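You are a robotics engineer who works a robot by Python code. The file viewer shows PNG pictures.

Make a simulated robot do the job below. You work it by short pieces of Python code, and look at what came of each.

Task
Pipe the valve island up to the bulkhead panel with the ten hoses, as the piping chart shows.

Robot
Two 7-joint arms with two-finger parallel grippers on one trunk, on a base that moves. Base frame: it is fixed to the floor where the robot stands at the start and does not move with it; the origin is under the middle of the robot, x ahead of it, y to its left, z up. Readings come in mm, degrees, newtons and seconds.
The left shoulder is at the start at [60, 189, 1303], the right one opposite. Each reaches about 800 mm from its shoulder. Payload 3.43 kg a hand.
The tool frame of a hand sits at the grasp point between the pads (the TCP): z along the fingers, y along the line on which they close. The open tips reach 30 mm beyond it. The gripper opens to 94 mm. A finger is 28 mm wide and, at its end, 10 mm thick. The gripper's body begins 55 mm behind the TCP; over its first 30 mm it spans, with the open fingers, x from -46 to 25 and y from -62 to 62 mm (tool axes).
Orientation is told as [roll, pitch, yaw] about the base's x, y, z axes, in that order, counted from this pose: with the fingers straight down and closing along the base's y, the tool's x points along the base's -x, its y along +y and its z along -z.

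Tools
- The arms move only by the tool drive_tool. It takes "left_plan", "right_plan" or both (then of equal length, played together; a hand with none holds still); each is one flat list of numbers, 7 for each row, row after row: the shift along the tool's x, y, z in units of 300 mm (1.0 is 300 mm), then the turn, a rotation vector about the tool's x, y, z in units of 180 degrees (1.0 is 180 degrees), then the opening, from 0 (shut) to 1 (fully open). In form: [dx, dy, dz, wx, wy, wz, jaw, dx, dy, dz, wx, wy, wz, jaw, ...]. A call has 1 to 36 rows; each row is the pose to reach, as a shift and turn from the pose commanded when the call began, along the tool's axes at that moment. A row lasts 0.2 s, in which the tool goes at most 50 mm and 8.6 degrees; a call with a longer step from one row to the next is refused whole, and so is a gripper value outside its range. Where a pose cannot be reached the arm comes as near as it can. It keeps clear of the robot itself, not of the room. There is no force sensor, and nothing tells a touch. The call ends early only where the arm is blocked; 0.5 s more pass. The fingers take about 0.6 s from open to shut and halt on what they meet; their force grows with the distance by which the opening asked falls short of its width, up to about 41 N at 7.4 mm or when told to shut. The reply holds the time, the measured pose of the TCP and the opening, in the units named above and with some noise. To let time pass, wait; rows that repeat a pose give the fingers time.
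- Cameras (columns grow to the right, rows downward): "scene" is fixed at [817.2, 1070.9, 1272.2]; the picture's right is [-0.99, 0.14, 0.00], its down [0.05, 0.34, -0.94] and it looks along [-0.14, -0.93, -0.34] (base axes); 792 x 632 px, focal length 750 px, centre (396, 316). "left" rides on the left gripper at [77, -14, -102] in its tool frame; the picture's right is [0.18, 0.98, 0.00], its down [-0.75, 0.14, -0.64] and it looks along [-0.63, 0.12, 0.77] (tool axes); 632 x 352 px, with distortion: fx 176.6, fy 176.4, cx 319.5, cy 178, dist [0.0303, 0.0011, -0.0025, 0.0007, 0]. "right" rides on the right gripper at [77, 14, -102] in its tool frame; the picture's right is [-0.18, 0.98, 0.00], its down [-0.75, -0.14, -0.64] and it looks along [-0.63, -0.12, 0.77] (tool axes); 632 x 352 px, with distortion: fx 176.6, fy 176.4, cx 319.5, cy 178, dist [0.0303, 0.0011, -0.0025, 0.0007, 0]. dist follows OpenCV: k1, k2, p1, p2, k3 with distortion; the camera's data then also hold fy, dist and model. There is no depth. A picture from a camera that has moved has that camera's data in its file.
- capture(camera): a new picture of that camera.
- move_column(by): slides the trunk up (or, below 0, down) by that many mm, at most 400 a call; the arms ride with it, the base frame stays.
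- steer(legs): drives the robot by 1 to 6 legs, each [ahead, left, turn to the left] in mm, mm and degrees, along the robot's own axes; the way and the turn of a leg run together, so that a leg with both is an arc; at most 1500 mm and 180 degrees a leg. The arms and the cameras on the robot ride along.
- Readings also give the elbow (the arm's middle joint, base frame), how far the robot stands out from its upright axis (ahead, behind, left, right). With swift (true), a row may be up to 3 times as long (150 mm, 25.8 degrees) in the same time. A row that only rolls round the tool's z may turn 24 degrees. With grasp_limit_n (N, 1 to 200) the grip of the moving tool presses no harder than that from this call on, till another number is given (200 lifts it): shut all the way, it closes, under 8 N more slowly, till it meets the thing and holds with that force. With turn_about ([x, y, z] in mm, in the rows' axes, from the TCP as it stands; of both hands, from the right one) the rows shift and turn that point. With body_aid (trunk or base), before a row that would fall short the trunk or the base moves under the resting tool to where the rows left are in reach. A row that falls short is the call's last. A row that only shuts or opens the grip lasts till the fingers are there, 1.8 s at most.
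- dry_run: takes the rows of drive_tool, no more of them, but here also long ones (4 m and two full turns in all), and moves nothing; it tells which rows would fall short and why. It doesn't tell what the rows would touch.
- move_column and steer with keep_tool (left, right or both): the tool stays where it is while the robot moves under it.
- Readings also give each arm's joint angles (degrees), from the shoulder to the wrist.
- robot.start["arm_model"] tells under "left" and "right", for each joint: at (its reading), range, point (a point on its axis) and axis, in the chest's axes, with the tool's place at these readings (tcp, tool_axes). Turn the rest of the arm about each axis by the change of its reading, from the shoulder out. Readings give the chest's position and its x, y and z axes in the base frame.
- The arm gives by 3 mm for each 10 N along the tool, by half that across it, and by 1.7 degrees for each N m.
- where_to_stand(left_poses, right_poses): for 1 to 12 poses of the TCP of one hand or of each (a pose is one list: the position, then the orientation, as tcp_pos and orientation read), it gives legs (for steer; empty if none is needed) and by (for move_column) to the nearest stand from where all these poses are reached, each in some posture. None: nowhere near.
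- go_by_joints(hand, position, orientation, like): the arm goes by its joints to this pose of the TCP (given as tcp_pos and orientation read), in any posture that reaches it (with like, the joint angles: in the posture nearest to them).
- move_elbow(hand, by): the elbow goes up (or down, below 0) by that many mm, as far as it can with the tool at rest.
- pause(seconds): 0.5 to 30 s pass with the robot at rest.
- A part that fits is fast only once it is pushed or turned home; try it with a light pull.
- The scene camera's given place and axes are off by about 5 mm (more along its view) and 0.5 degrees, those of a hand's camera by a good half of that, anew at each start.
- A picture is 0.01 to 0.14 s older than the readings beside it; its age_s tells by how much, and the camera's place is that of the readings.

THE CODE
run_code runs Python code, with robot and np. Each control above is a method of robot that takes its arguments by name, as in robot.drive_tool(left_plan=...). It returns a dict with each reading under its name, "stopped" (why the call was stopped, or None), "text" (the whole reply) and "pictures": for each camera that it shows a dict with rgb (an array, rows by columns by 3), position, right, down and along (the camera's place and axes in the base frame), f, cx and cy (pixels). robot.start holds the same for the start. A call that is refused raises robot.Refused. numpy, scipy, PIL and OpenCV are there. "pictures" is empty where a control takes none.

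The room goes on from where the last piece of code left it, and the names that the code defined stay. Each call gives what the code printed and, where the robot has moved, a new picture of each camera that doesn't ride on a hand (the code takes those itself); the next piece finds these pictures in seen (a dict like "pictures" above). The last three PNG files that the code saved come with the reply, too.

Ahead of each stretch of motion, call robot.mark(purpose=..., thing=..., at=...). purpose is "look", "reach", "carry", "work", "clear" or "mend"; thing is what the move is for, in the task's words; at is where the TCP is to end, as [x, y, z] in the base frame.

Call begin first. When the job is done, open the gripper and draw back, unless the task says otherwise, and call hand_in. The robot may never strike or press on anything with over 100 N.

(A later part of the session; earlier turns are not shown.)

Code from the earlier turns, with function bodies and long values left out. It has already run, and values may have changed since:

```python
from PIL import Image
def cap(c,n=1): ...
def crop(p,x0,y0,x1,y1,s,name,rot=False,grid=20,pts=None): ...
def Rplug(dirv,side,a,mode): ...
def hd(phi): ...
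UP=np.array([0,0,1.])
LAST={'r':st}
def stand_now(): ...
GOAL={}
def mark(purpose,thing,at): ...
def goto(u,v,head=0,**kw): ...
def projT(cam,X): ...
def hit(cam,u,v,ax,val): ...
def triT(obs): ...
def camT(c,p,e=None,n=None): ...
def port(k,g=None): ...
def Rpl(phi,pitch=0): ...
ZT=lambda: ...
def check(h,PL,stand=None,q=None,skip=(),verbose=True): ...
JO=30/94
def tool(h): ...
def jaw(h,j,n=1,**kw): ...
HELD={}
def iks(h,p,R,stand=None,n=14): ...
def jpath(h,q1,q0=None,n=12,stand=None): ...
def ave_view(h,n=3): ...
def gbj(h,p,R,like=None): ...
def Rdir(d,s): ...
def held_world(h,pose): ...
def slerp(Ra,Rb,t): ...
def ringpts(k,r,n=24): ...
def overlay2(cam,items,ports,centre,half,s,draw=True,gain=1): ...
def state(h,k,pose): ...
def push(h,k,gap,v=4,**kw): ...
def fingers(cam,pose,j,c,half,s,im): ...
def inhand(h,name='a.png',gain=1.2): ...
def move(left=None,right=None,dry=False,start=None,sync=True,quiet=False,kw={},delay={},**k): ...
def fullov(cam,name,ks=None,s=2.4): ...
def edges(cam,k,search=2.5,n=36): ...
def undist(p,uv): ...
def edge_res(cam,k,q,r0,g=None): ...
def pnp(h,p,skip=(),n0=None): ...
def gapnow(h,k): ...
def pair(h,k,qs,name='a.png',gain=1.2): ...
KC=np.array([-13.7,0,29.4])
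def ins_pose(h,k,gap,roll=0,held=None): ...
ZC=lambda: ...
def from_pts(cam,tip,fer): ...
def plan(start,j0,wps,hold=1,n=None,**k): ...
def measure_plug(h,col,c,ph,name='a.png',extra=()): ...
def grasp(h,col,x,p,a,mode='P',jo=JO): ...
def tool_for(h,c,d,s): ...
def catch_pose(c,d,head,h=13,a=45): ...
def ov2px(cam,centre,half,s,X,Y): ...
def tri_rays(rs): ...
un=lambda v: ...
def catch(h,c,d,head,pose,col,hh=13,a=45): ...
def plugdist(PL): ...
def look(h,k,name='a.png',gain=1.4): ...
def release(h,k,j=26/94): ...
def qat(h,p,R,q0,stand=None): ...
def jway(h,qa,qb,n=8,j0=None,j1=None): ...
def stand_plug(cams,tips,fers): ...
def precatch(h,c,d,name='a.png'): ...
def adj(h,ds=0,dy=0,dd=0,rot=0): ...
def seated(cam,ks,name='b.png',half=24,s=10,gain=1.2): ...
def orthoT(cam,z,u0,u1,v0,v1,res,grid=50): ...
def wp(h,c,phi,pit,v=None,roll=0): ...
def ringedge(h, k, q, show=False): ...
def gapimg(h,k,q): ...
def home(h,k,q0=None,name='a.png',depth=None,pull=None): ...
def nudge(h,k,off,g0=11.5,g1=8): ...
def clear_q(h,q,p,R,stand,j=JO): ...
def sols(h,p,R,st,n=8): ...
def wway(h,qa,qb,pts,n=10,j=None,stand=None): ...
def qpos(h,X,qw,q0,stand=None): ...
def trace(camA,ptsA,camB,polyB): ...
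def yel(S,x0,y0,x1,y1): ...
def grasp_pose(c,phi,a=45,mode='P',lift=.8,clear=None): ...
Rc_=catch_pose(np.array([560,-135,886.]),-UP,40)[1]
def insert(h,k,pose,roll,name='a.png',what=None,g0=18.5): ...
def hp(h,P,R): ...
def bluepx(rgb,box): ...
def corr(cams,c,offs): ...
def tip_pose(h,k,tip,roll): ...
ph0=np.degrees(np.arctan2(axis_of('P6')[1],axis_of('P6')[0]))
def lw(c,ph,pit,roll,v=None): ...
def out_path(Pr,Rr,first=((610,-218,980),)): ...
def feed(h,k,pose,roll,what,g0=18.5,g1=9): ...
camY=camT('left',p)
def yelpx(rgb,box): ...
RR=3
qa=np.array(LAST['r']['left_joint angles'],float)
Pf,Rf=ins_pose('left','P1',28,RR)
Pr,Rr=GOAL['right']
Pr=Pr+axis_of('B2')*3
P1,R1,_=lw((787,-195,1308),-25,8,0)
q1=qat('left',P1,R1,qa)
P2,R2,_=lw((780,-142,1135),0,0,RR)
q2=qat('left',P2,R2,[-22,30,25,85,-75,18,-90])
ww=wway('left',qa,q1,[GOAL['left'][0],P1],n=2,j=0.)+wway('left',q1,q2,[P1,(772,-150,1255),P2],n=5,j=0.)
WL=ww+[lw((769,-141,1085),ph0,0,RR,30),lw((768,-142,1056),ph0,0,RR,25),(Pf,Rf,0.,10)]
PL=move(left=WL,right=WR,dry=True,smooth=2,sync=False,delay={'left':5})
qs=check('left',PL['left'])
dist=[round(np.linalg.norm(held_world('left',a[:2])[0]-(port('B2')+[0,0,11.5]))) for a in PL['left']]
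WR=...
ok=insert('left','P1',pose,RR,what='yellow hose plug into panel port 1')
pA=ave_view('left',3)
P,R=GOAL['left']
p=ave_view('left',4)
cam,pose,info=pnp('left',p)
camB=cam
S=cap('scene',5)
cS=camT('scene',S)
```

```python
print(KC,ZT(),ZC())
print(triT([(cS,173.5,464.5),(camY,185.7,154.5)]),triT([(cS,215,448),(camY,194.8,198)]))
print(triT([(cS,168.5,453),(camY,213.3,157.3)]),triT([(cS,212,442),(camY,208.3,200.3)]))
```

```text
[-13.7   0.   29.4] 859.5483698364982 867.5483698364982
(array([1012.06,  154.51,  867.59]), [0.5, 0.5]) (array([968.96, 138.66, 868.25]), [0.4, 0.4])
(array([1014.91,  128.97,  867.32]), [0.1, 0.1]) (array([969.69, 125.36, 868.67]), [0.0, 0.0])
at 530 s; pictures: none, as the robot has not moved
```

```python
tipb=np.array([1012.5,154.7,ZC()]);phb=20.2;face=tipb-15.7*hd(phb)
def stem_pose(face,phi,a=58,x=10.9,lift=.8):
    R=Rplug(hd(phi),UP,a,'P');k=np.array([face[0],face[1],ZT()+lift])+x*hd(phi);return k-R@KC,R
ps,Rs=stem_pose(face,phb);ph2=8
face2=face+15*hd(phb+90);c2=face2-11.5*hd(ph2);pg,Rg=grasp_pose(c2,ph2,45,'P');print(ps,pg)
for st in ((380,0,0,1322),(380,-60,0,1322),(380,-120,0,1322),(380,-190,0,1322)):
    print(st,[s for s in sols('left',ps,Rs,st) if s[0][4]<20],[s for s in sols('left',pg,Rg,st) if s[0][4]<20])
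H45=dict(c=Rg.T@(c2-pg),d=Rg.T@hd(ph2));print(H45)
for st in ((183,-190,0,1322),(183,-250,0,1322)):
  for roll in(-25,-20,-12,0,20):
    P,R=ins_pose('left','P8',15,roll,held=H45);print(st[1],roll,np.round(P),[s for s in sols('left',P,R,st) if s[0][4]<30])
```

```text
[1004.28  151.67  892.54] [960.62 158.86 890.82]
(380, 0, 0, 1322) [([-9, 84, 12, 56, -93, 15, -62], (59, 'body/table'))] [([-8, 66, 49, 48, -158, 30, -8], (41, 'body/table'))]
(380, -60, 0, 1322) [([-2, 81, 18, 54, -104, 12, -57], (59, 'body/table'))] [([2, 62, 81, 6, -161, 14, -14], (38, 'arm/chart')), ([2, 62, 79, 10, 17, -16, 168], (41, 'body/table'))]
(380, -120, 0, 1322) [([6, 80, 20, 52, -111, 8, -57], (59, 'body/table'))] []
(380, -190, 0, 1322) [([14, 84, 14, 51, -113, 4, -62], (59, 'body/table')), ([14, 77, 38, 26, -27, 7, -148], (59, 'body/table'))] [([20, 69, 49, 41, -22, -24, -169], (41, 'body/table'))]
{'c': array([-1.77,  0.  , 31.15]), 'd': array([ 0.71, -0.  ,  0.71])}
-190 -25 [ 764. -239. 1010.] [([-25, 42, 89, 6, -161, 7, 16], (41, 'fing/sol')), ([-25, 64, 15, 84, 4, -33, -148], (41, 'fing/sol'))]
-190 -20 [ 764. -240. 1011.] [([-27, 45, 58, 47, -161, 19, 15], (42, 'fing/sol')), ([-27, 64, 14, 84, 12, -30, -158], (42, 'fing/sol'))]
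-190 -12 [ 764. -244. 1012.] [([-29, 52, 40, 62, -144, 22, -4], (45, 'fing/sol'))]
-190 0 [ 764. -248. 1012.] [([-33, 61, 22, 71, -118, 27, -33], (50, 'fing/sol'))]
-190 20 [ 765. -256. 1011.] [([-39, 70, 15, 62, -87, 39, -74], (42, 'fing/sol'))]
-250 -25 [ 764. -239. 1010.] [([-17, 60, 19, 88, -7, -37, -145], (41, 'fing/sol'))]
-250 -20 [ 764. -240. 1011.] [([-19, 60, 18, 88, 1, -34, -153], (42, 'fing/sol'))]
-250 -12 [ 764. -244. 1012.] [([-22, 43, 53, 58, -159, 22, 5], (45, 'fing/sol')), ([-22, 61, 16, 88, 15, -31, -169], (45, 'fing/sol'))]
-250 0 [ 764. -248. 1012.] [([-26, 54, 32, 73, -135, 27, -22], (50, 'fing/sol'))]
-250 20 [ 765. -256. 1011.] [([-33, 60, 29, 64, -100, 37, -64], (42, 'fing/sol'))]
at 530 s; pictures: none, as the robot has not moved
```

```python
for st in ((378,0,0,1322),(378,30,0,1322),(340,30,0,1322)):
  for ph2 in (8,20):
    for a in (45,48):
      face2=face+(15 if ph2==8 else 22)*hd(phb+90);c2=face2-11.5*hd(ph2);pg,Rg=grasp_pose(c2,ph2,a,'P')
      q1=qat('left',ps,Rs,[-12,75,30,40,-80,15,-75],st)
      PL=plan((ps,Rs),.1,[(pg,Rg,.3)],w=2);qs=check('left',PL,stand=st,q=q1,verbose=False)
      print(st[:2],ph2,a,np.round(q1).astype(int),np.round(qs[-1]).astype(int),clear_q('left',qs[-1],pg,Rg,st))
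```

```text
(378, 0) 8 45 [ -9  78  27  42 -78  15 -77] [  -7   64   80    3 -135   15  -33] (33, 'arm/chart')
(378, 0) 8 48 [ -9  78  27  42 -78  15 -77] [  -7   63   80    3 -123   12  -45] (37, 'arm/chart')
(378, 0) 20 45 [ -9  78  27  42 -78  15 -77] [ -12   65   74    9 -110   23  -45] (41, 'body/table')
(378, 0) 20 48 [ -9  78  27  42 -78  15 -77] [ -11   64   71   14 -106   21  -48] (45, 'body/table')
(378, 30) 8 45 [-13  81  24  43 -74  17 -78] [ -12   65   79    3 -124   17  -40] (32, 'arm/chart')
(378, 30) 8 48 [-13  81  24  43 -74  17 -78] [ -11   64   77    5 -115   14  -50] (40, 'arm/chart')
(378, 30) 20 45 [-13  81  24  43 -74  17 -78] [ -16   66   68   15 -108   26  -43] (41, 'body/table')
(378, 30) 20 48 [-13  81  24  43 -74  17 -78] [ -15   65   65   20 -105   23  -46] (45, 'body/table')
(340, 30) 8 45 [ -12   99   -4   45  -53   20 -101] [ -11   72   60   14 -124   16  -41] (28, 'arm/chart')
(340, 30) 8 48 [ -12   99   -4   45  -53   20 -101] [ -10   71   56   19 -119   14  -46] (42, 'arm/chart')
(340, 30) 20 45 [ -12   99   -4   45  -53   20 -101] [ -14   76   42   33 -113   26  -39] (41, 'body/table')
(340, 30) 20 48 [ -12   99   -4   45  -53   20 -101] [ -14   76   38   37 -109   23  -43] (45, 'body/table')
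at 530 s; pictures: none, as the robot has not moved
```

```python
P,R=GOAL['left'];JS=14/94
W=[(P+[12,5,72],slerp(R,Rs,.6),20/94)]
PL=move(left=W,dry=True,start={'left':(P,R)});qs=check('left',PL['left']);print(W[-1][0])
st=(366,12,0,1322);d=np.array([st[0]-stand_now()[0],st[1]-stand_now()[1],0])
print([clear_q('left',qs[-1],np.array(W[-1][0])+d*f,W[-1][1],(stand_now()[0]+d[0]*f,stand_now()[1]+d[1]*f,0,1322)) for f in np.linspace(0,1,7)])
mark('clear','yellow hose plug in panel port 1',W[-1][0])
r=move(left=W,start={'left':(P,R)})
mark('reach','last yellow hose, stem of its plug',ps)
r=goto(366,12,0);print(stand_now())
wl=[(ps+[0,0,32],Rs,JS)]
PL=move(left=wl,dry=True);q2=check('left',PL['left'])
if PL['ok']:
    r=move(left=wl,hold=2)
    p=ave_view('left',3);cam=camT('left',p)
    cb3=face-11.5*hd(phb);ta=np.array([1015.3,129,ZC()]);ca3=ta-27.2*hd(4.6)
    Image.fromarray(np.hstack([overlay2(cam,[(cb3,Rpl(phb)),(ca3,Rpl(4.6))],[],face,44,8),overlay2(cam,[],[],face,44,8,False)])).save('a.png')
```

```text
5 rows: every row is in reach
left ik worst 0.1 end q [-22  48 -14 104 -56  23 -97] near: []
[ 758.63 -143.38 1191.88]
[(84, 'fing/postL'), (68, 'fing/postL'), (66, 'fing/postL'), (69, 'fing/postL'), (92, 'fing/postL'), (129, 'fing/postL'), (162, 'body/postL')]
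left t 531.2 rows 5 err [0.59 1.01 0.66] ang 0.38 w 20.3 q [-23  47 -12 104 -57  23 -95]
t 533.0 stopped None stand [ 372.    12.8    0.1 1324.8]
  left [ 949.32   64.42 1191.83] z [ 0.53  0.13 -0.84] x [0.82 0.17 0.55] w 20.3 q [-23  46 -12 105 -57  23 -96]
  right [ 800.73 -269.97 1248.76] z [ 0.7  -0.19 -0.69] x [-0.66  0.18 -0.73] w 43.9 q [ 15 -11  35 127  -2 -18   2]
(np.float64(372.01340745868663), np.float64(12.760668907906334), 0.09999999999999964, 1324.8)
10 rows: every row is in reach
left ik worst 0.2 end q [-11  88  -7  70 -90  16 -64] near: []
left t 535.4 rows 11 err [-3.12 -2.25  1.09] ang 0.21 w 14.3 q [-11  85  -3  70 -93  16 -60]
at 535 s; pictures: scene, a.png
```

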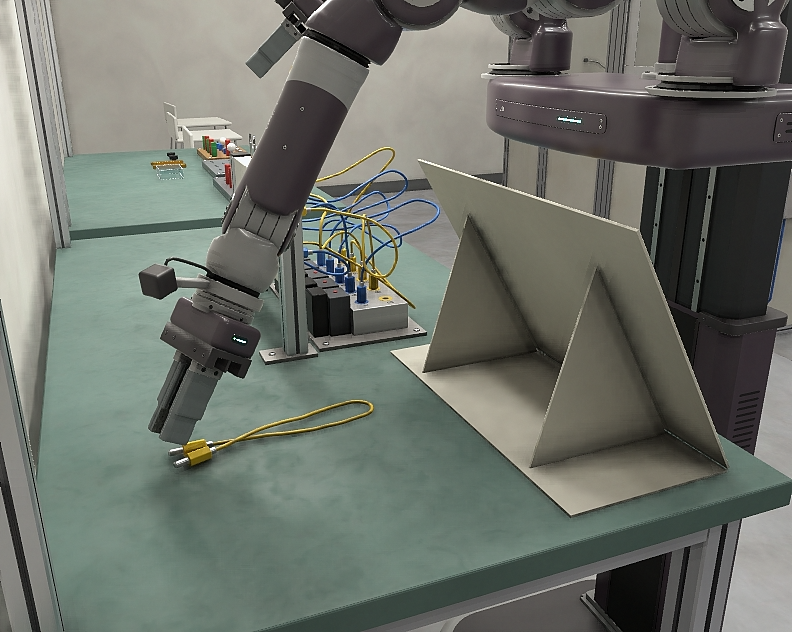

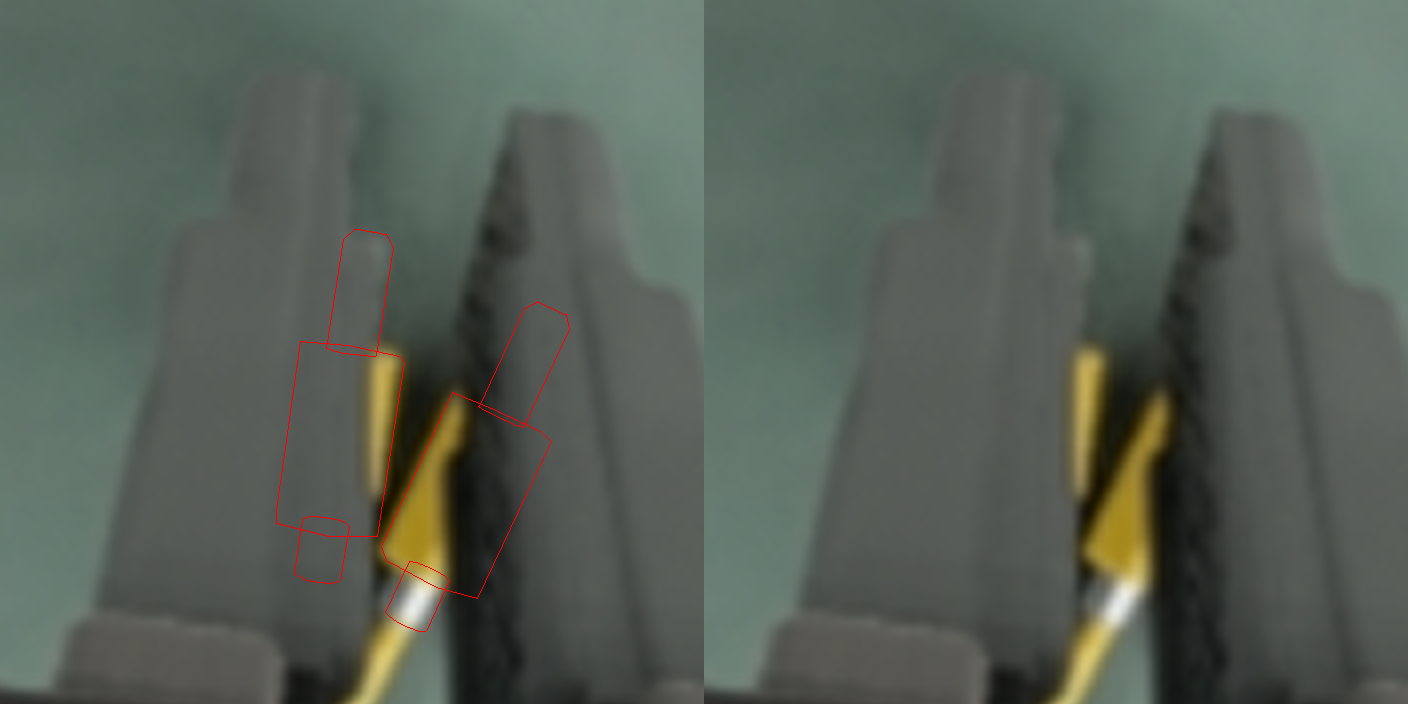

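```python
r=move(left=[(ps+[0,0,10],Rs,JS,20),(ps+[0,0,.7],Rs,JS,8)],start={'left':p['tool']},smooth=1.5)
p=ave_view('left',3);cam=camT('left',p);print(p['tool'][0]-ps)
S=cap('scene',4);cS=camT('scene',S)
Image.fromarray(np.hstack([overlay2(cam,[(cb3,Rpl(phb)),(ca3,Rpl(4.6))],[],face,44,8),fingers(cS,p['tool'],JS,face,32,11,overlay2(cS,[(cb3,Rpl(phb)),(ca3,Rpl(4.6))],[],face,32,11))])).save('a.png')
```

```text
left t 536.4 rows 5 err [ 2.28  0.57 -1.16] ang 0.21 w 14.3 q [-11  93  -5  63 -88  16 -65]
[ 2.28  0.57 -0.46]
at 536 s; pictures: scene, a.png
```

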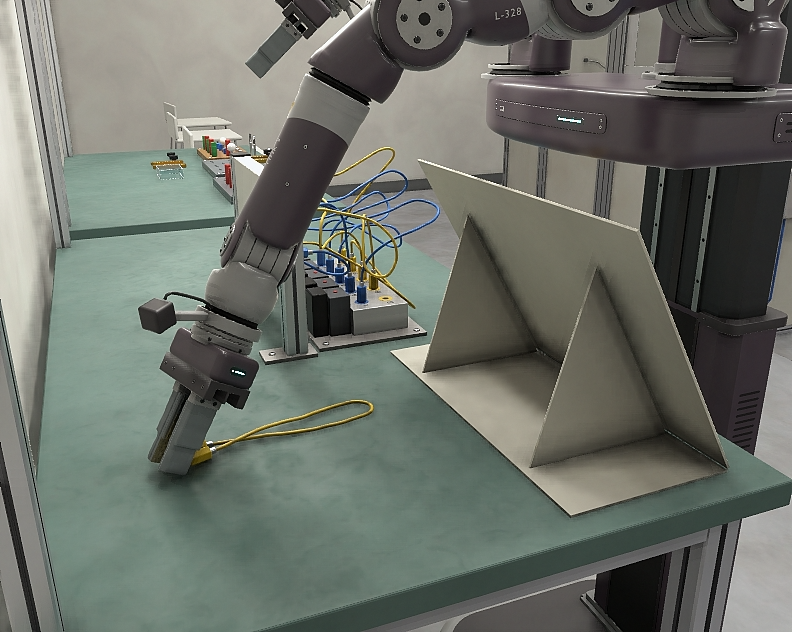

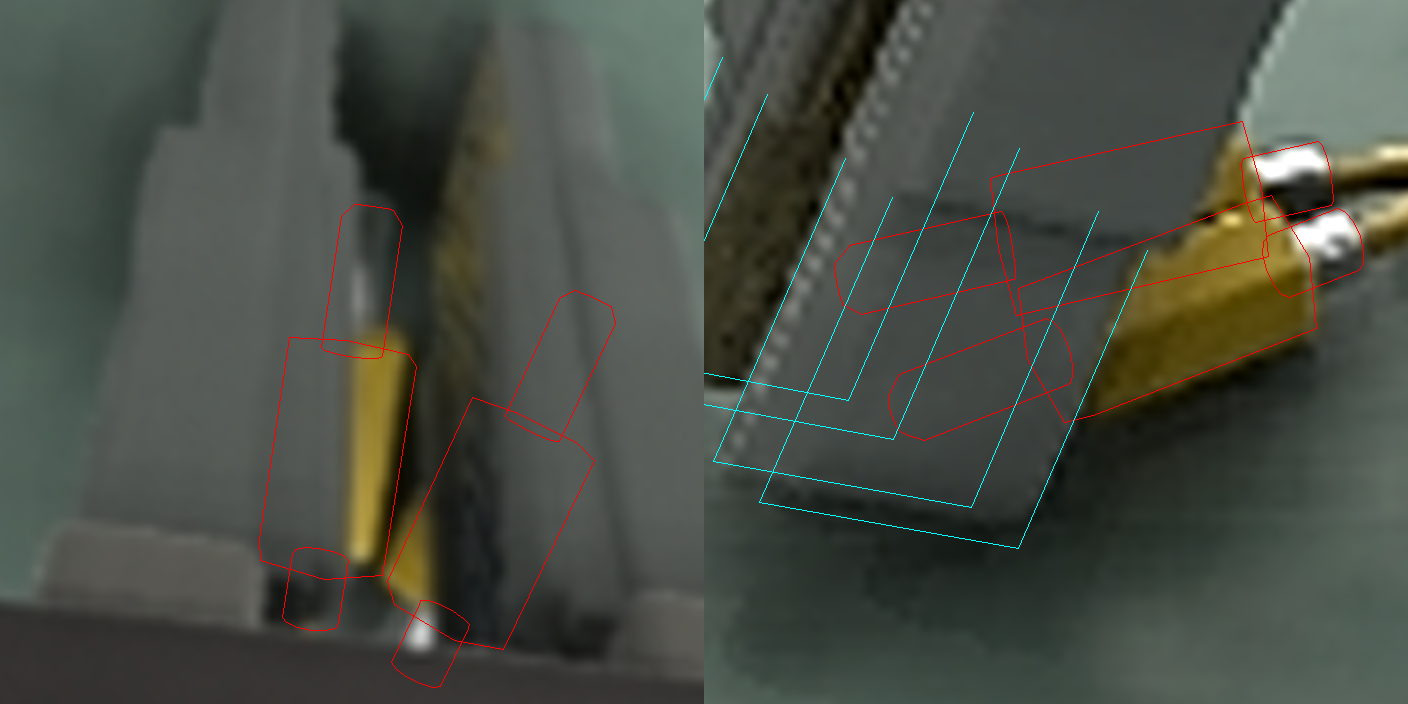

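```python
P,R=GOAL['left'];side=hd(phb+90)
mark('carry','last yellow hose, plug drawn clear of its twin',P+22*side)
r=jaw('left',4/94,2)
Pn=P+22*side+[0,0,1]
r=move(left=[(Pn,R,4/94,12)],start={'left':(P,R)},smooth=1.2)
c2=face+22*side-11.5*hd(phb);AL=45;pg,Rg=grasp_pose(c2,phb,AL,'P')
mark('reach','last yellow hose, plug for panel port 8',pg)
W=[(Pn,R,JO),(Pn+[0,0,14]-8*hd(phb),R,JO,25),(pg+[0,0,24],Rg,JO,25)]
PL=move(left=W,dry=True,start={'left':(Pn,R)},smooth=1.2);check('left',PL['left'])
r=move(left=W,start={'left':(Pn,R)},smooth=1.2,hold=2)
x,p=measure_plug('left','yellow',c2,phb);print(c2)
```

```text
left width 6.0 None
left t 538.6 rows 4 err [ 1.59  0.07 -0.98] ang 0.42 w 6.0 q [  -8   89    0   65 -101   15  -53]
5 rows: every row is in reach
left ik worst 0.1 end q [ -13   74   23   69 -136   34  -14] near: [(('fing', 'table'), 4, 0)]
left t 539.8 rows 6 err [ 2.65 -0.16  0.74] ang 0.46 w 30.2 q [ -13   78   14   76 -138   35  -11]
plug [979.94 169.68 867.55  28.29] rms 0.119
[979.38 165.95 867.55]
at 540 s; pictures: scene, a.png
```

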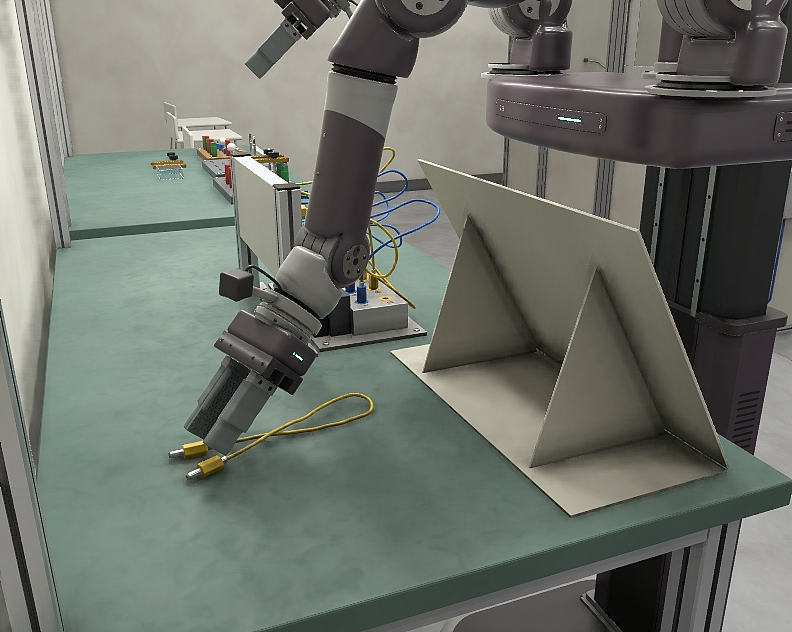

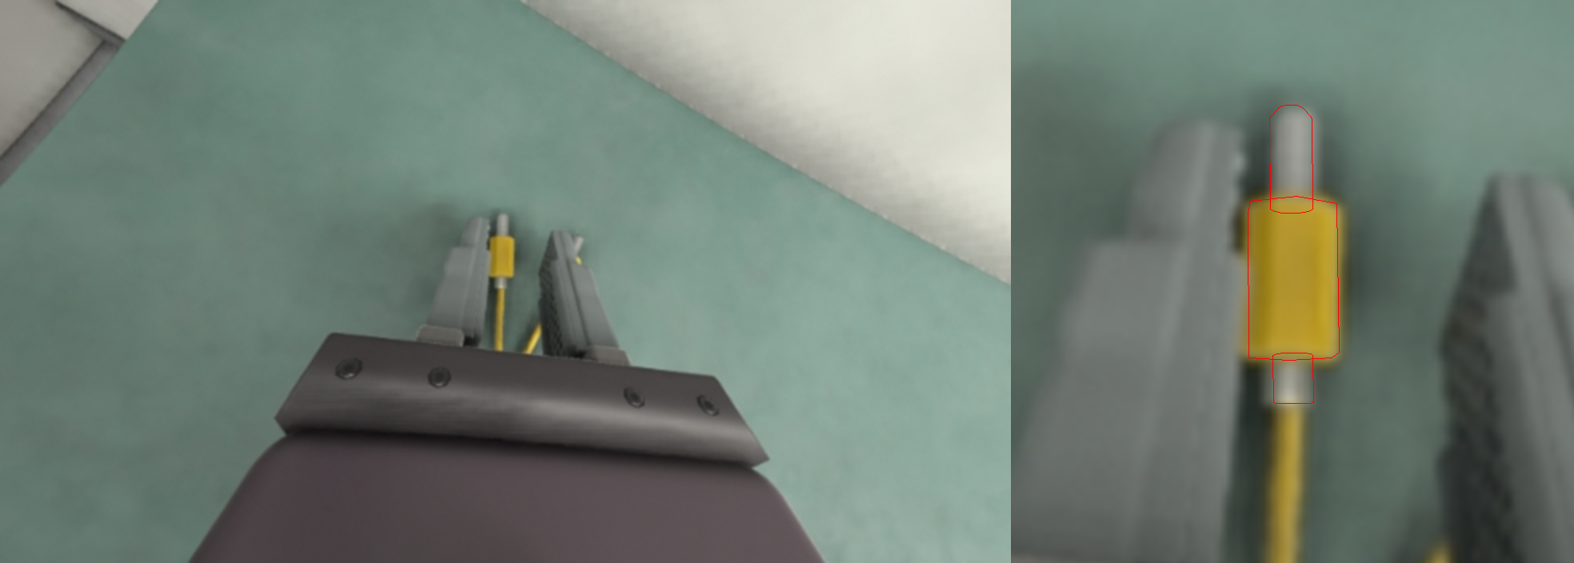

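```python
pg,Rg=grasp_pose(x,x[3],AL,'P');PL=move(left=[(pg,Rg,JO)],dry=True);check('left',PL['left'])
ok=grasp('left','yellow',x,p,AL,mode='P');print(ok,HELD['left'])
```

```text
4 rows: every row is in reach
left ik worst 0.0 end q [ -15   87    9   69 -122   35  -19] near: [(('fing', 'table'), 0, 2)]
left t 540.9 rows 5 err [-0.8  -0.7   0.08] ang 0.37 w 30.2 q [ -16   86   10   70 -122   36  -18]
plug now [979.36 168.85 867.55  26.99] 0.169 in tool [-1.85  0.34 31.3 ]
left width 13.4 None
height offsets [np.float64(0.0), np.float64(0.08), np.float64(-0.27)]
left holds at [-1.73  0.   31.09] angle 45.0
True {'c': array([-1.73,  0.  , 31.09]), 'd': array([0.71, 0.  , 0.71]), 'col': 'yellow'}
at 542 s; pictures: scene, a.png
```

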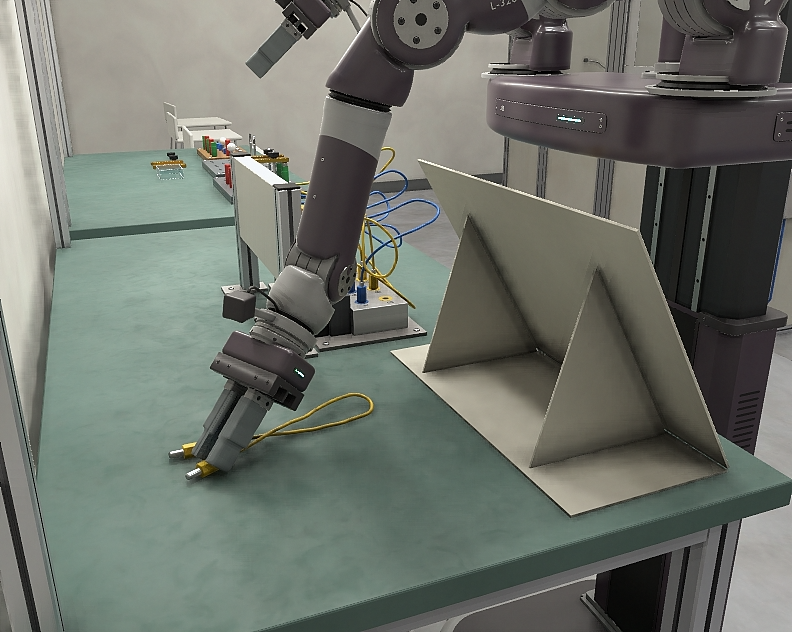

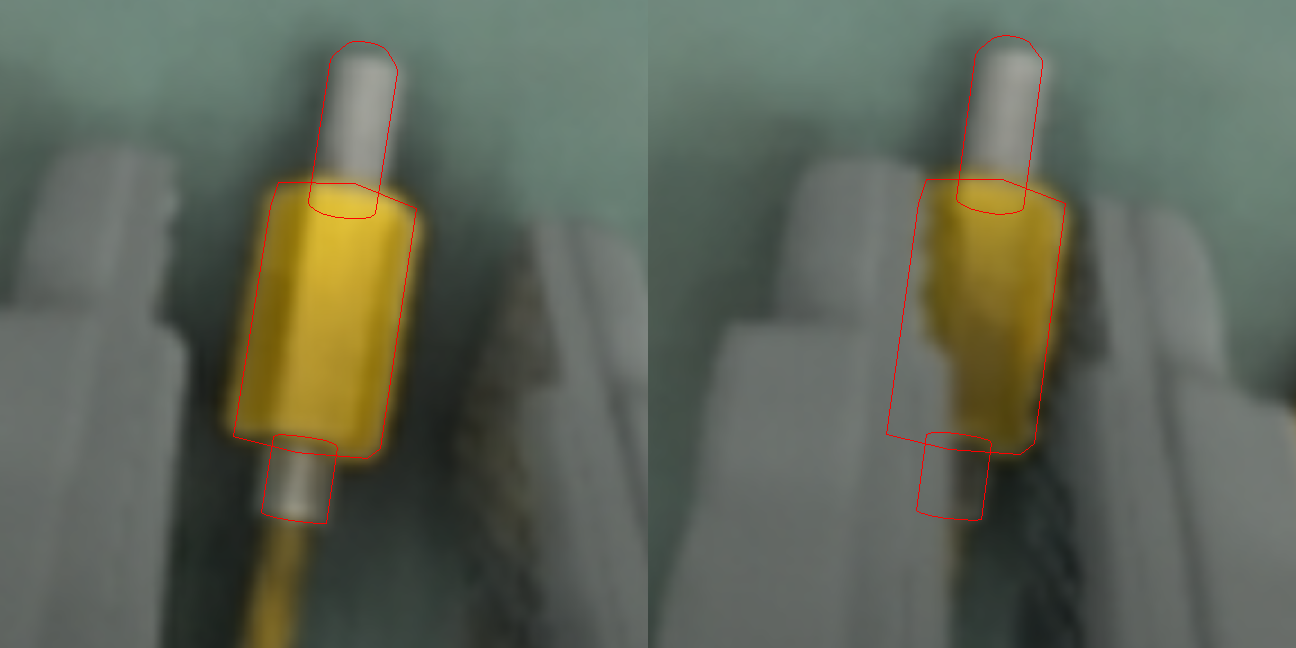

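```python
qa=np.array(LAST['r']['left_joint angles'],float);st=stand_now()
Pt,Rt,_=wp('left',(1020,90,1272),-36,12);qb=qat('left',Pt,Rt,[-5,40,0,90,-110,-30,-85]);print(qb)
P0,R0=GOAL['left'];P1=P0+[0,0,30];q1=qat('left',P1,R0,qa)
ww=wway('left',q1,qb,[P1,(975,140,1050),Pt],n=8,j=0.)
W=[(P1,R0,0.,60)]+ww
for w in W: print(hp('left',w[0],w[1]))
PL=move(left=W,dry=True,smooth=3,start={'left':GOAL['left']})
qs=check('left',PL['left']);print(np.round(qs[::2]).astype(int))
if PL['ok']:
    mark('carry','last yellow hose, for INFEED B to panel port 8',Pt)
    r=move(left=W,smooth=3,start={'left':GOAL['left']})
    p,cam,pose,cS=inhand('left','b.png');S=cS[2];crop(S,100,330,280,490,5,'a.png',grid=10)
```

```text
[   0.52   31.99    6.84   94.86  -81.99  -30.36 -121.27]
(array([980., 170., 898.]), 28, 0, 'roll', 0)
(array([983., 161., 942.]), 23, -6, 'roll', -3)
(array([987., 151., 987.]), 16, -10, 'roll', -2)
(array([ 991.,  141., 1032.]), 8, -13, 'roll', 0)
(array([ 996.,  131., 1078.]), 0, -12, 'roll', 2)
(array([1002.,  120., 1126.]), -10, -9, 'roll', 5)
(array([1008.,  110., 1174.]), -19, -4, 'roll', 6)
(array([1014.,  100., 1222.]), -27, 4, 'roll', 4)
(array([1020.,   90., 1272.]), -36, 12, 'roll', 0)
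15 rows: every row is in reach
left ik worst 0.3 end q [   1    4   70   43 -110  -32  -89] near: [(('fing', 'table'), 9, 0)]
[[ -15   84   10   71 -122   35  -19]
 [ -14   73    9   81 -122   29  -26]
 [ -11   60    4   91 -118   15  -43]
 [  -7   42   18   86 -134    0  -40]
 [  -4   18   53   60 -127  -15  -58]
 [  -1    8   65   49 -116  -26  -78]
 [   0    4   70   43 -110  -31  -88]
 [   1    4   70   43 -110  -32  -89]]
left t 544.8 rows 15 err [-0.29 -2.53 -2.28] ang 0.4 w 13.4 q [   0    5   63   51 -107  -31  -92]
({}, 0.0, array([0., 0., 0., 0., 0., 0., 0., 0.]))
at 545 s; pictures: scene, b.png, a.png
```

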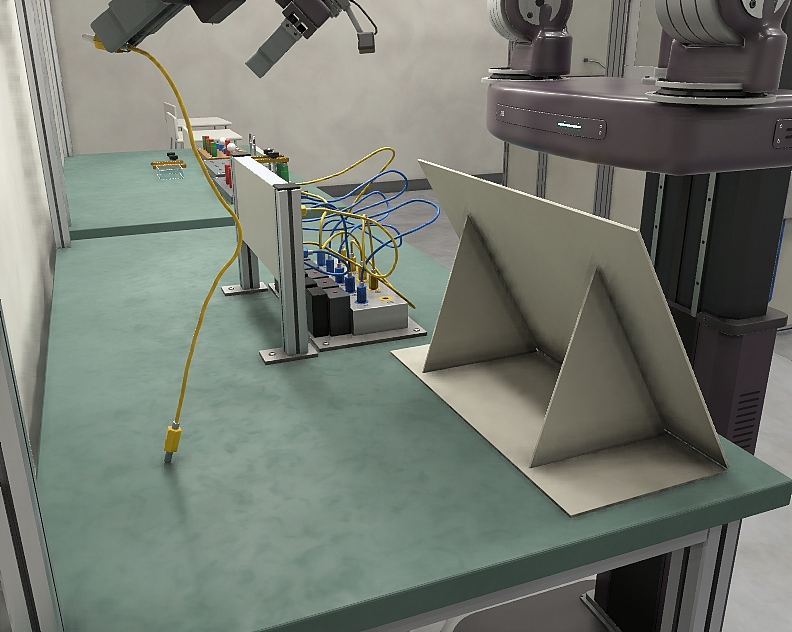

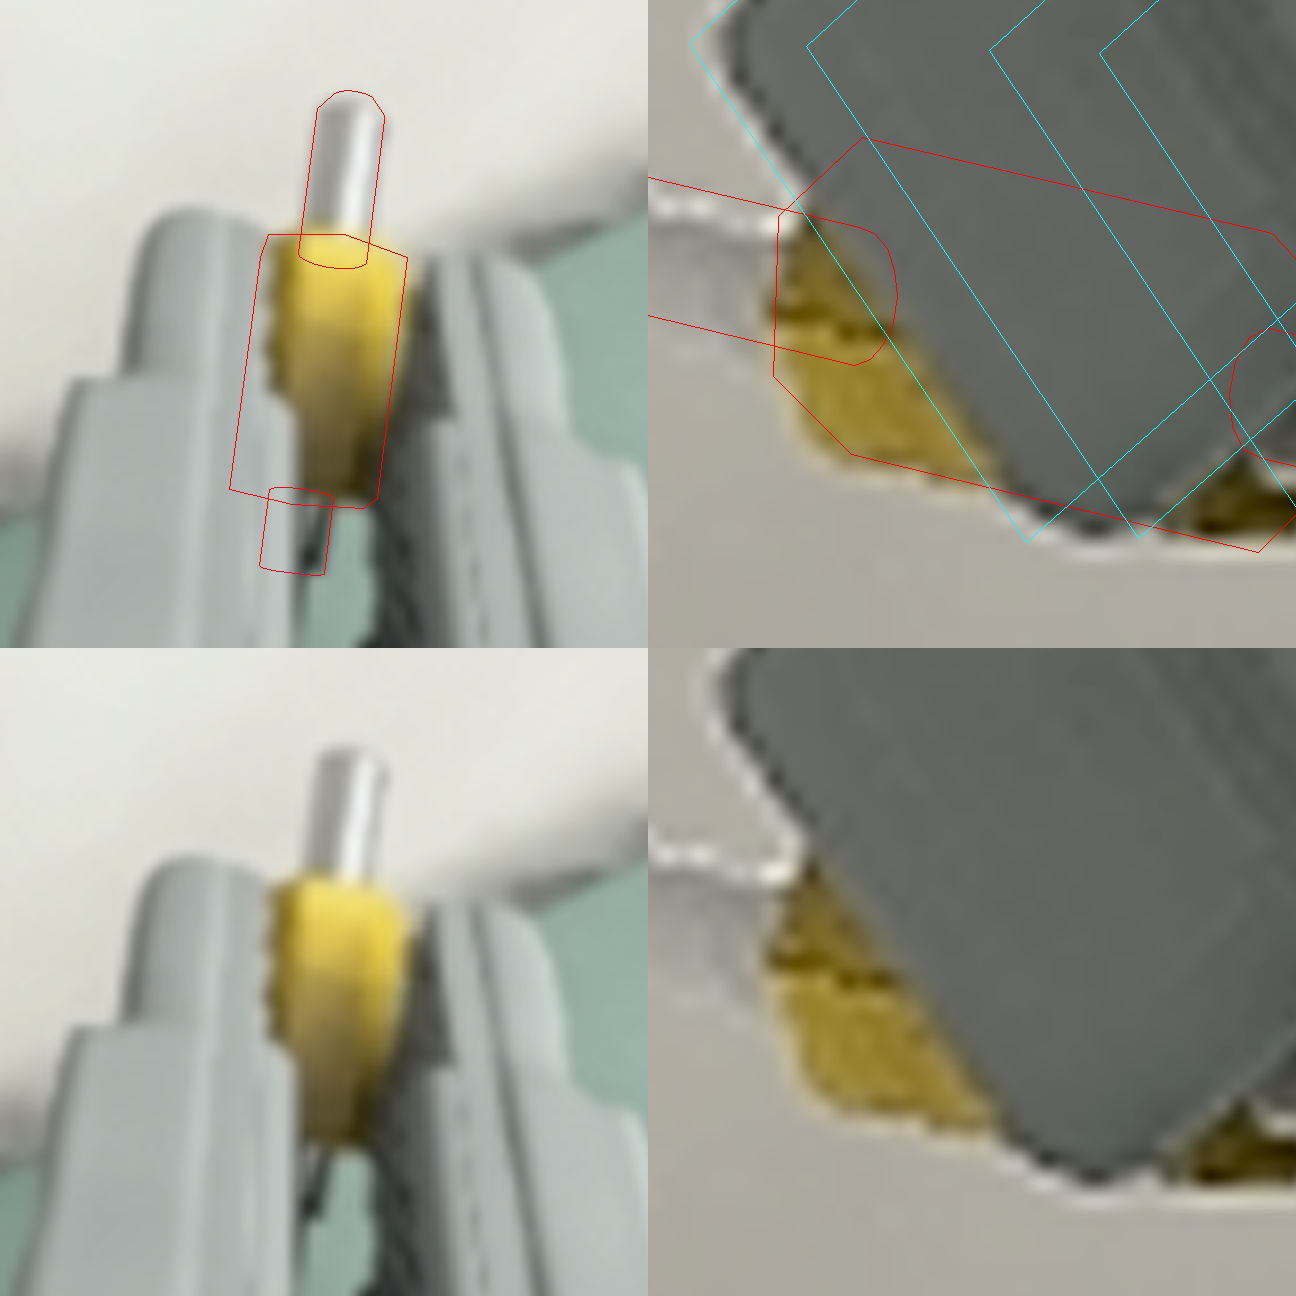

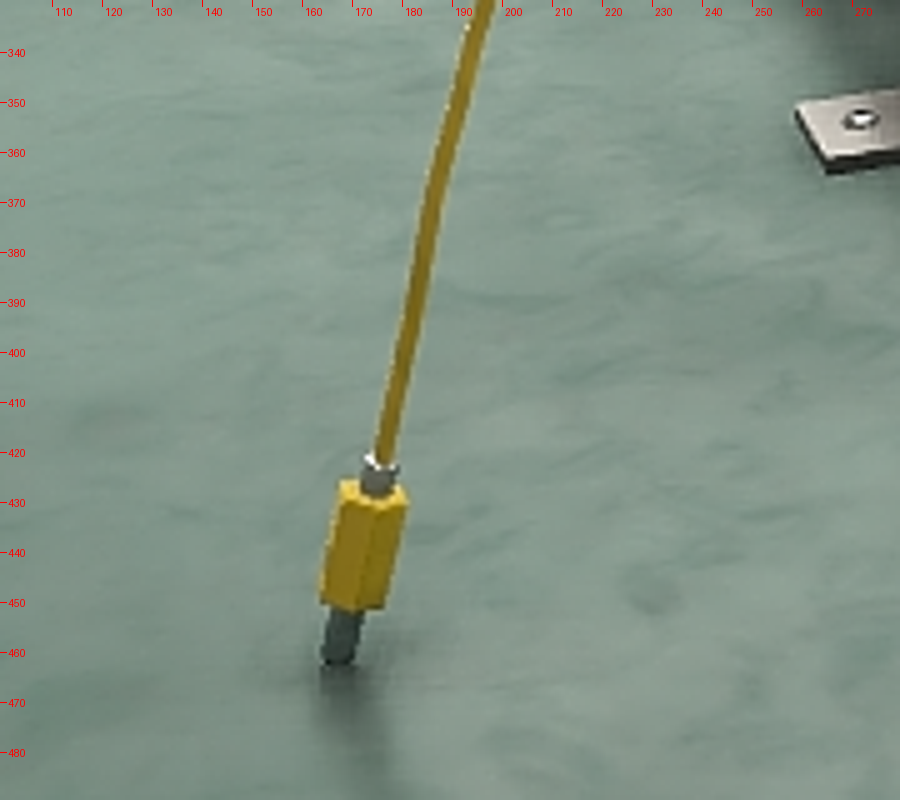

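```python
tp=hit(cS,167,461,2,ZT()+1);print(tp,held_world('left',tool('left'))[0])
hx=tp[:2]+52*hd(-40)[:2];print(hx)
W=[wp('left',(hx[0],hx[1],1284),-39,12,10),wp('left',(hx[0],hx[1],1312),-40,12,9),wp('left',(hx[0]-15,hx[1]-8,1365),-41,12,35),wp('left',(790,-42,1415),-48,14)]
PL=move(left=W,dry=True,smooth=6.2,start={'left':GOAL['left']})
qs=check('left',PL['left']);print(np.round(qs[::3]).astype(int))
P,R,_=W[-1];print(qat('left',P,R,qs[-1],(183,-195,0,1323)))
for f in ((600,-175,1295),(620,-175,1300)):
    P,R,_=wp('left',f,-48,14);print([s for s in sols('left',P,R,(183,-195,0,1323)) if s[0][4]<30])
```

```text
[1017.62  132.89  860.55] [1019.66   87.6  1269.56]
[1057.45   99.47]
23 rows: every row is in reach
left ik worst 0.3 end q [ -23  -17   16  117 -106  -23  -86] near: []
[[   1    6   63   50 -107  -32  -92]
 [   1   10   60   48 -109  -33  -91]
 [   2   15   54   45 -113  -37  -87]
 [   3   16   48   45 -118  -40  -82]
 [   0    2   52   54 -119  -40  -80]
 [  -8  -16   48   81 -115  -34  -83]
 [ -18  -17   23  110 -107  -26  -88]
 [ -23  -17   16  117 -106  -23  -86]]
[  15.48   18.28   12.98   77.53 -115.43  -58.13  -93.87]
[([-5, -5, 17, 136, -66, -40, -146], (118, 'fing/chart'))]
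[([-4, -1, 15, 133, -69, -39, -143], (106, 'fing/chart'))]
at 545 s; pictures: scene
```

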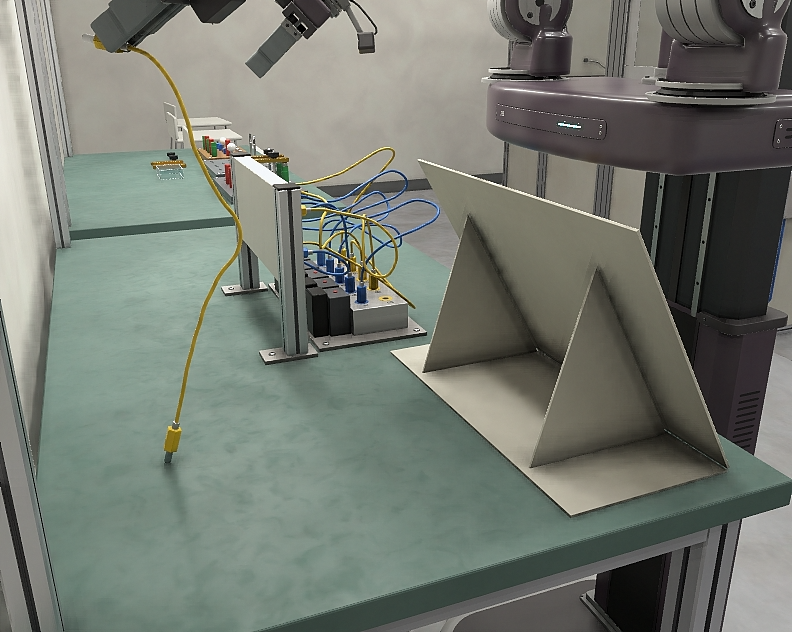

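```python
mark('carry','last yellow hose, for INFEED B to panel port 8',W[-1][0])
r=move(left=W,smooth=6.2,start={'left':GOAL['left']})
if not r['stopped']:
    r=goto(186,-192,0,keep_tool='left');print(stand_now())
    obs=[]
    for i in range(5):
        p=robot.capture(camera='scene')['pictures']['scene'];obs.append(np.round(yelpx(p['rgb'],(300,200,440,330)),1))
    print(np.array(obs))
    S=cap('scene',1);crop(S,280,120,480,380,4,'a.png')
    pL=ave_view('left',3);cL=camT('left',pL);crop(pL,280,120,440,240,7,'b.png')
```

```text
left t 550.2 rows 23 err [ 0.15 -2.99 -3.01] ang 0.47 w 13.4 q [ -24  -19   20  116 -107  -21  -85]
t 557.3 stopped None stand [ 188.1 -189.7   -0.4 1321.3]
  left [ 772.65  -23.62 1430.43] z [ 0.57 -0.63 -0.52] x [ 0.35 -0.39  0.85] w 13.4 q [  15   16   15   78 -116  -57  -94]
  right [ 610.56 -477.03 1249.91] z [ 0.7  -0.19 -0.69] x [-0.66  0.18 -0.73] w 43.9 q [ 15 -10  34 127  -2 -17   2]
(np.float64(188.1136225938867), np.float64(-189.66245014394585), -0.40000000000000036, 1321.3)
[[365.8 274.3 444. ]
 [365.7 274.3 445. ]
 [365.7 274.4 449. ]
 [365.7 274.3 448. ]
 [365.8 274.3 444. ]]
at 557 s; pictures: scene, a.png, b.png
```

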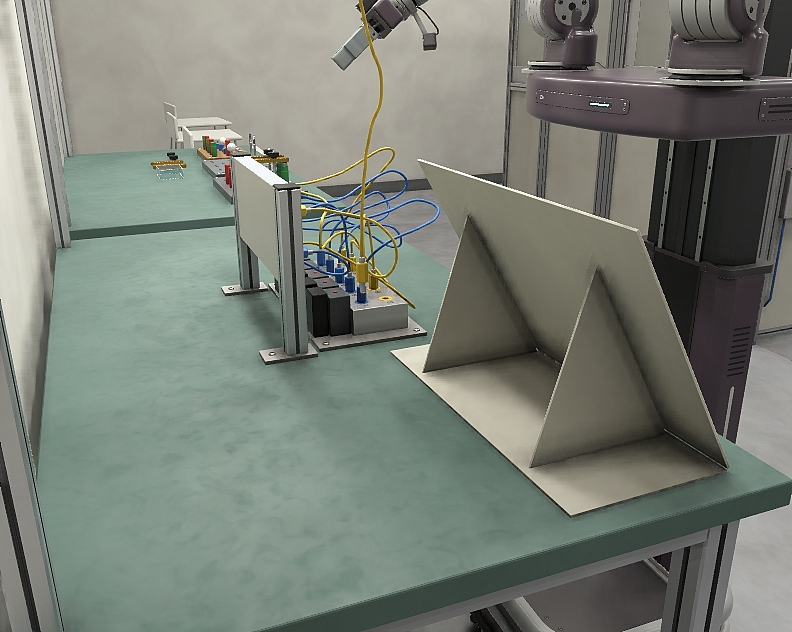

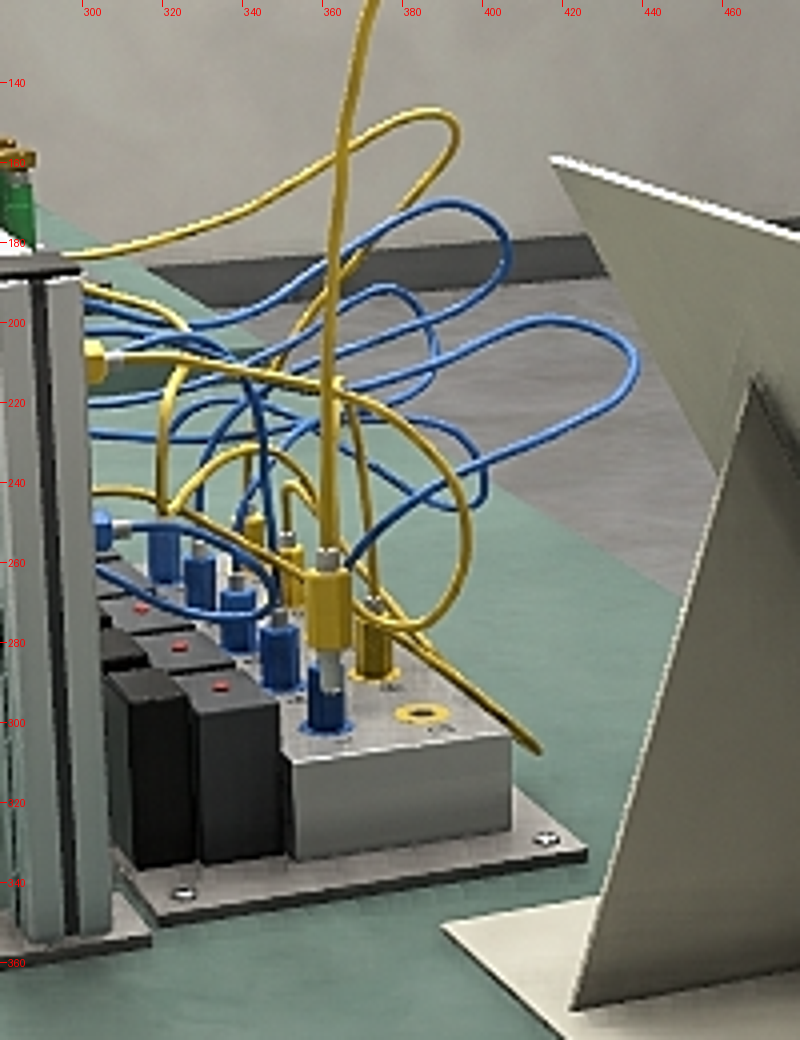

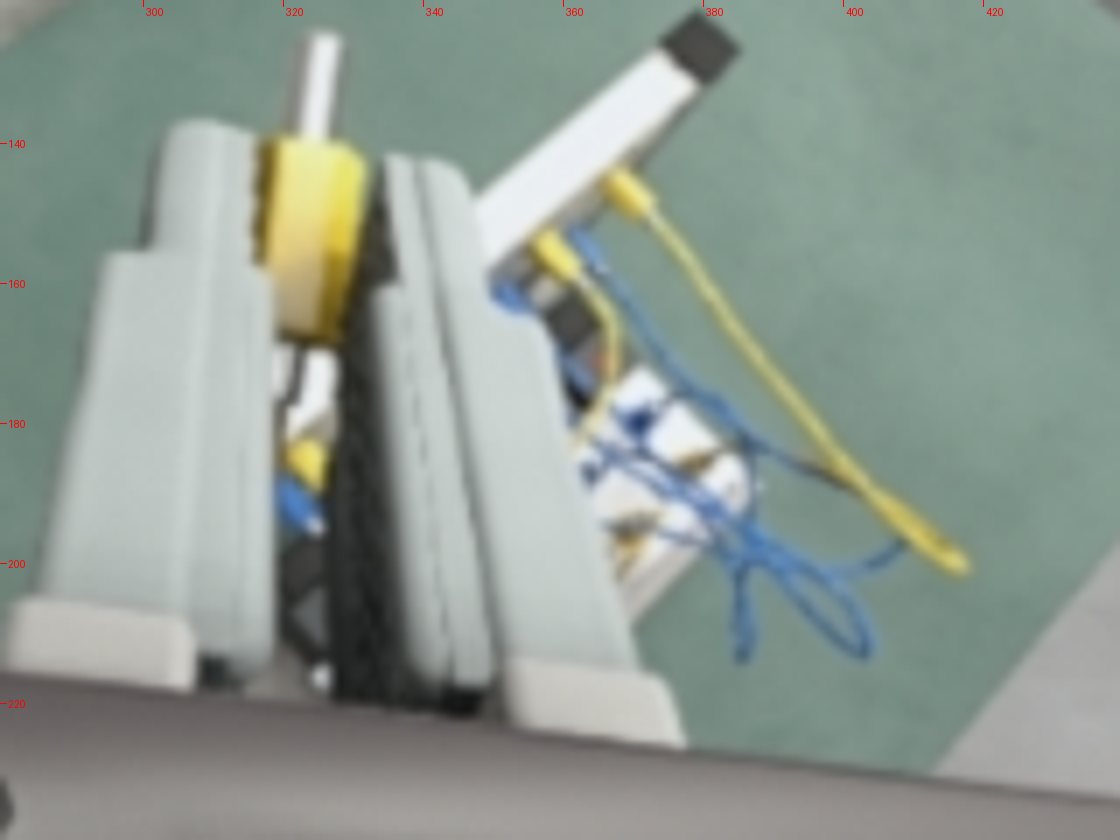

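```python
cS=camT('scene',S);cH,RH=held_world('left',tool('left'));print(cH)
for v in(-10,5,20,35):
    a=hit(cS,362.5,292.5,1,v);b=hit(cS,361,256.5,1,v);print(v,a,np.linalg.norm(a-b).round(1))
# the loop of the B2 hose and the front of the A1 loop, from the scene camera and the last close picture
for v in(-100,-115,-130): print(v,hit(cS,396.5,255,1,v),hit(cS,381,276,1,v))
print(hit(cS,438,210,1,-170),hit(cS,438,210,1,-150))
print(triT([(cS,381,276.5),(camB,306,195)]))
```

```text
[ 789.81  -42.68 1412.77]
-10 [751.35 -10.   966.58] 47.7
5 [756.41   5.   971.9 ] 46.9
20 [761.47  20.   977.22] 46.1
35 [766.53  35.   982.55] 45.3
-100 [ 669.24 -100.    983.82] [ 692.92 -100.    955.65]
-115 [ 663.36 -115.    979.28] [ 687.42 -115.    950.65]
-130 [ 657.49 -130.    974.73] [ 681.92 -130.    945.66]
[ 573.9  -170.   1025.92] [ 583.06 -150.   1030.74]
(array([ 690.66, -136.22,  941.99]), [10.5, 10.5])
at 557 s; pictures: none, as the robot has not moved
```

```python
offs=np.array([31,-55,0]);drop=439
print(projT(cS,np.array([[585,-125,860],[585,-125,905],[575,-125,860]])))
fp=[(722,-55,1035),(662,-98,1058),(605,-110,1035),(585,-116,960),(584,-122,885),(584,-123,866)]
WL=[wp('left',np.array(f)+offs+[0,0,drop],-48,14,v) for f,v in zip(fp,(38,38,36,34,30,10))]
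WR=[((540,-400,1190),Rc_,45/94),((514,-345,1060),Rc_,45/94),((514,-280,975),Rc_,45/94),((524,-208,962),Rc_,45/94)]
PL=move(left=WL,right=WR,dry=True,smooth=6.2)
qs=check('left',PL['left']);print(np.round(qs[::3]).astype(int));qs=check('right',PL['right']);print(np.round(qs[::3]).astype(int))
fpz=np.array([held_world('left',a[:2])[0]-offs-[0,0,drop] for a in PL['left']]);print(np.round(fpz))
```

```text
[[441.99 323.04]
 [442.47 295.29]
 [447.9  322.16]]
22 rows: every row is in reach
left ik worst 0.2 end q [  -6  -17   34  123  -74  -36 -135] near: []
[[  15   16   15   78 -116  -57  -94]
 [  12   11   14   81 -117  -56  -90]
 [   6    0   14   90 -119  -52  -84]
 [  -1  -13   17  104 -116  -44  -84]
 [  -4  -17   18  120 -101  -37 -103]
 [  -6  -17   28  124  -82  -35 -125]
 [  -6  -17   34  123  -74  -36 -134]
 [  -6  -17   34  123  -74  -36 -135]]
right ik worst 0.1 end q [-25  38  67  94 -12 -64  -5] near: []
[[ 15 -10  34 128  -3 -18   2]
 [ 18  -9  32 131 -26 -22  15]
 [ 26  -3  29 136 -57 -34  21]
 [ 29   3  35 135 -68 -42   9]
 [ 21  13  54 124 -53 -51 -12]
 [ -4  28  68 106 -28 -63 -14]
 [-22  37  68  96 -14 -65  -7]
 [-25  38  67  94 -12 -64  -5]]
[[ 758.   11.  975.]
 [ 755.    5.  980.]
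 [ 750.   -4.  988.]
 [ 742.  -16.  998.]
 [ 730.  -30. 1010.]
 [ 714.  -47. 1021.]
 [ 693.  -64. 1031.]
 [ 671.  -80. 1035.]
 [ 649.  -93. 1032.]
 [ 629. -102. 1021.]
 [ 612. -109. 1004.]
 [ 600. -113.  982.]
 [ 591. -116.  957.]
 [ 587. -118.  932.]
 [ 585. -120.  911.]
 [ 584. -121.  894.]
 [ 584. -122.  882.]
 [ 584. -123.  873.]
 [ 584. -123.  869.]
 [ 584. -123.  867.]
 [ 584. -123.  866.]
 [ 584. -123.  866.]]
at 557 s; pictures: scene
```

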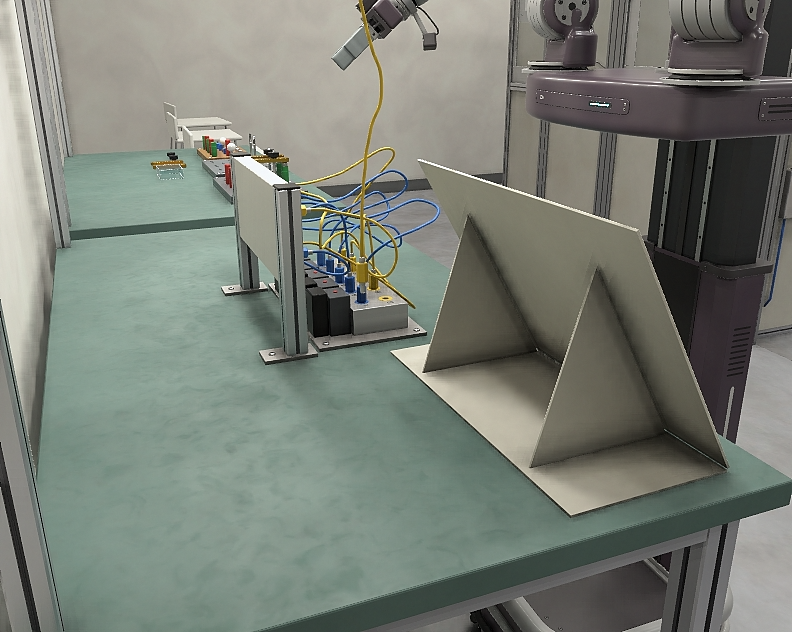

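```python
fp=[(722,-55,1035),(662,-98,1058),(612,-110,1035),(600,-115,960),(600,-118,885),(600,-119,866)]
WL=[wp('left',np.array(f)+offs+[0,0,drop],-48,14,v) for f,v in zip(fp,(38,38,36,34,30,10))]
WR=[((540,-400,1190),Rc_,45/94),((514,-345,1060),Rc_,45/94),((516,-280,975),Rc_,45/94),((536,-200,960),Rc_,45/94)]
PL=move(left=WL,right=WR,dry=True,smooth=6.2)
qs=check('left',PL['left']);qs=check('right',PL['right'])
if PL['ok']:
    mark('carry','last yellow hose, free plug to the bench in front of the valve island',WL[-1][0])
    r=move(left=WL,right=WR,smooth=6.2,hold=3)
    S=cap('scene',4);cS=camT('scene',S);pR=ave_view('right',3);cR=camT('right',pR)
    crop(S,400,275,455,335,14,'a.png',grid=5);crop(pR,280,85,380,165,9,'b.png',grid=10);crop(pR,160,60,440,240,4.5,'c.png',rot=True)
```

```text
22 rows: every row is in reach
left ik worst 0.2 end q [  -5  -17   39  117  -77  -37 -131] near: []
right ik worst 0.1 end q [-26  38  66  93 -11 -61  -5] near: []
left t 562.8 rows 24 err [ 1.1  -0.36 -0.97] ang 0.35 w 13.4 q [  -6  -18   42  114  -77  -36 -130]
right t 562.8 rows 24 err [-1.27  2.26  0.71] ang 0.09 w 43.9 q [-25  40  64  93 -12 -62  -5]
at 563 s; pictures: scene, a.png, b.png, c.png
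```

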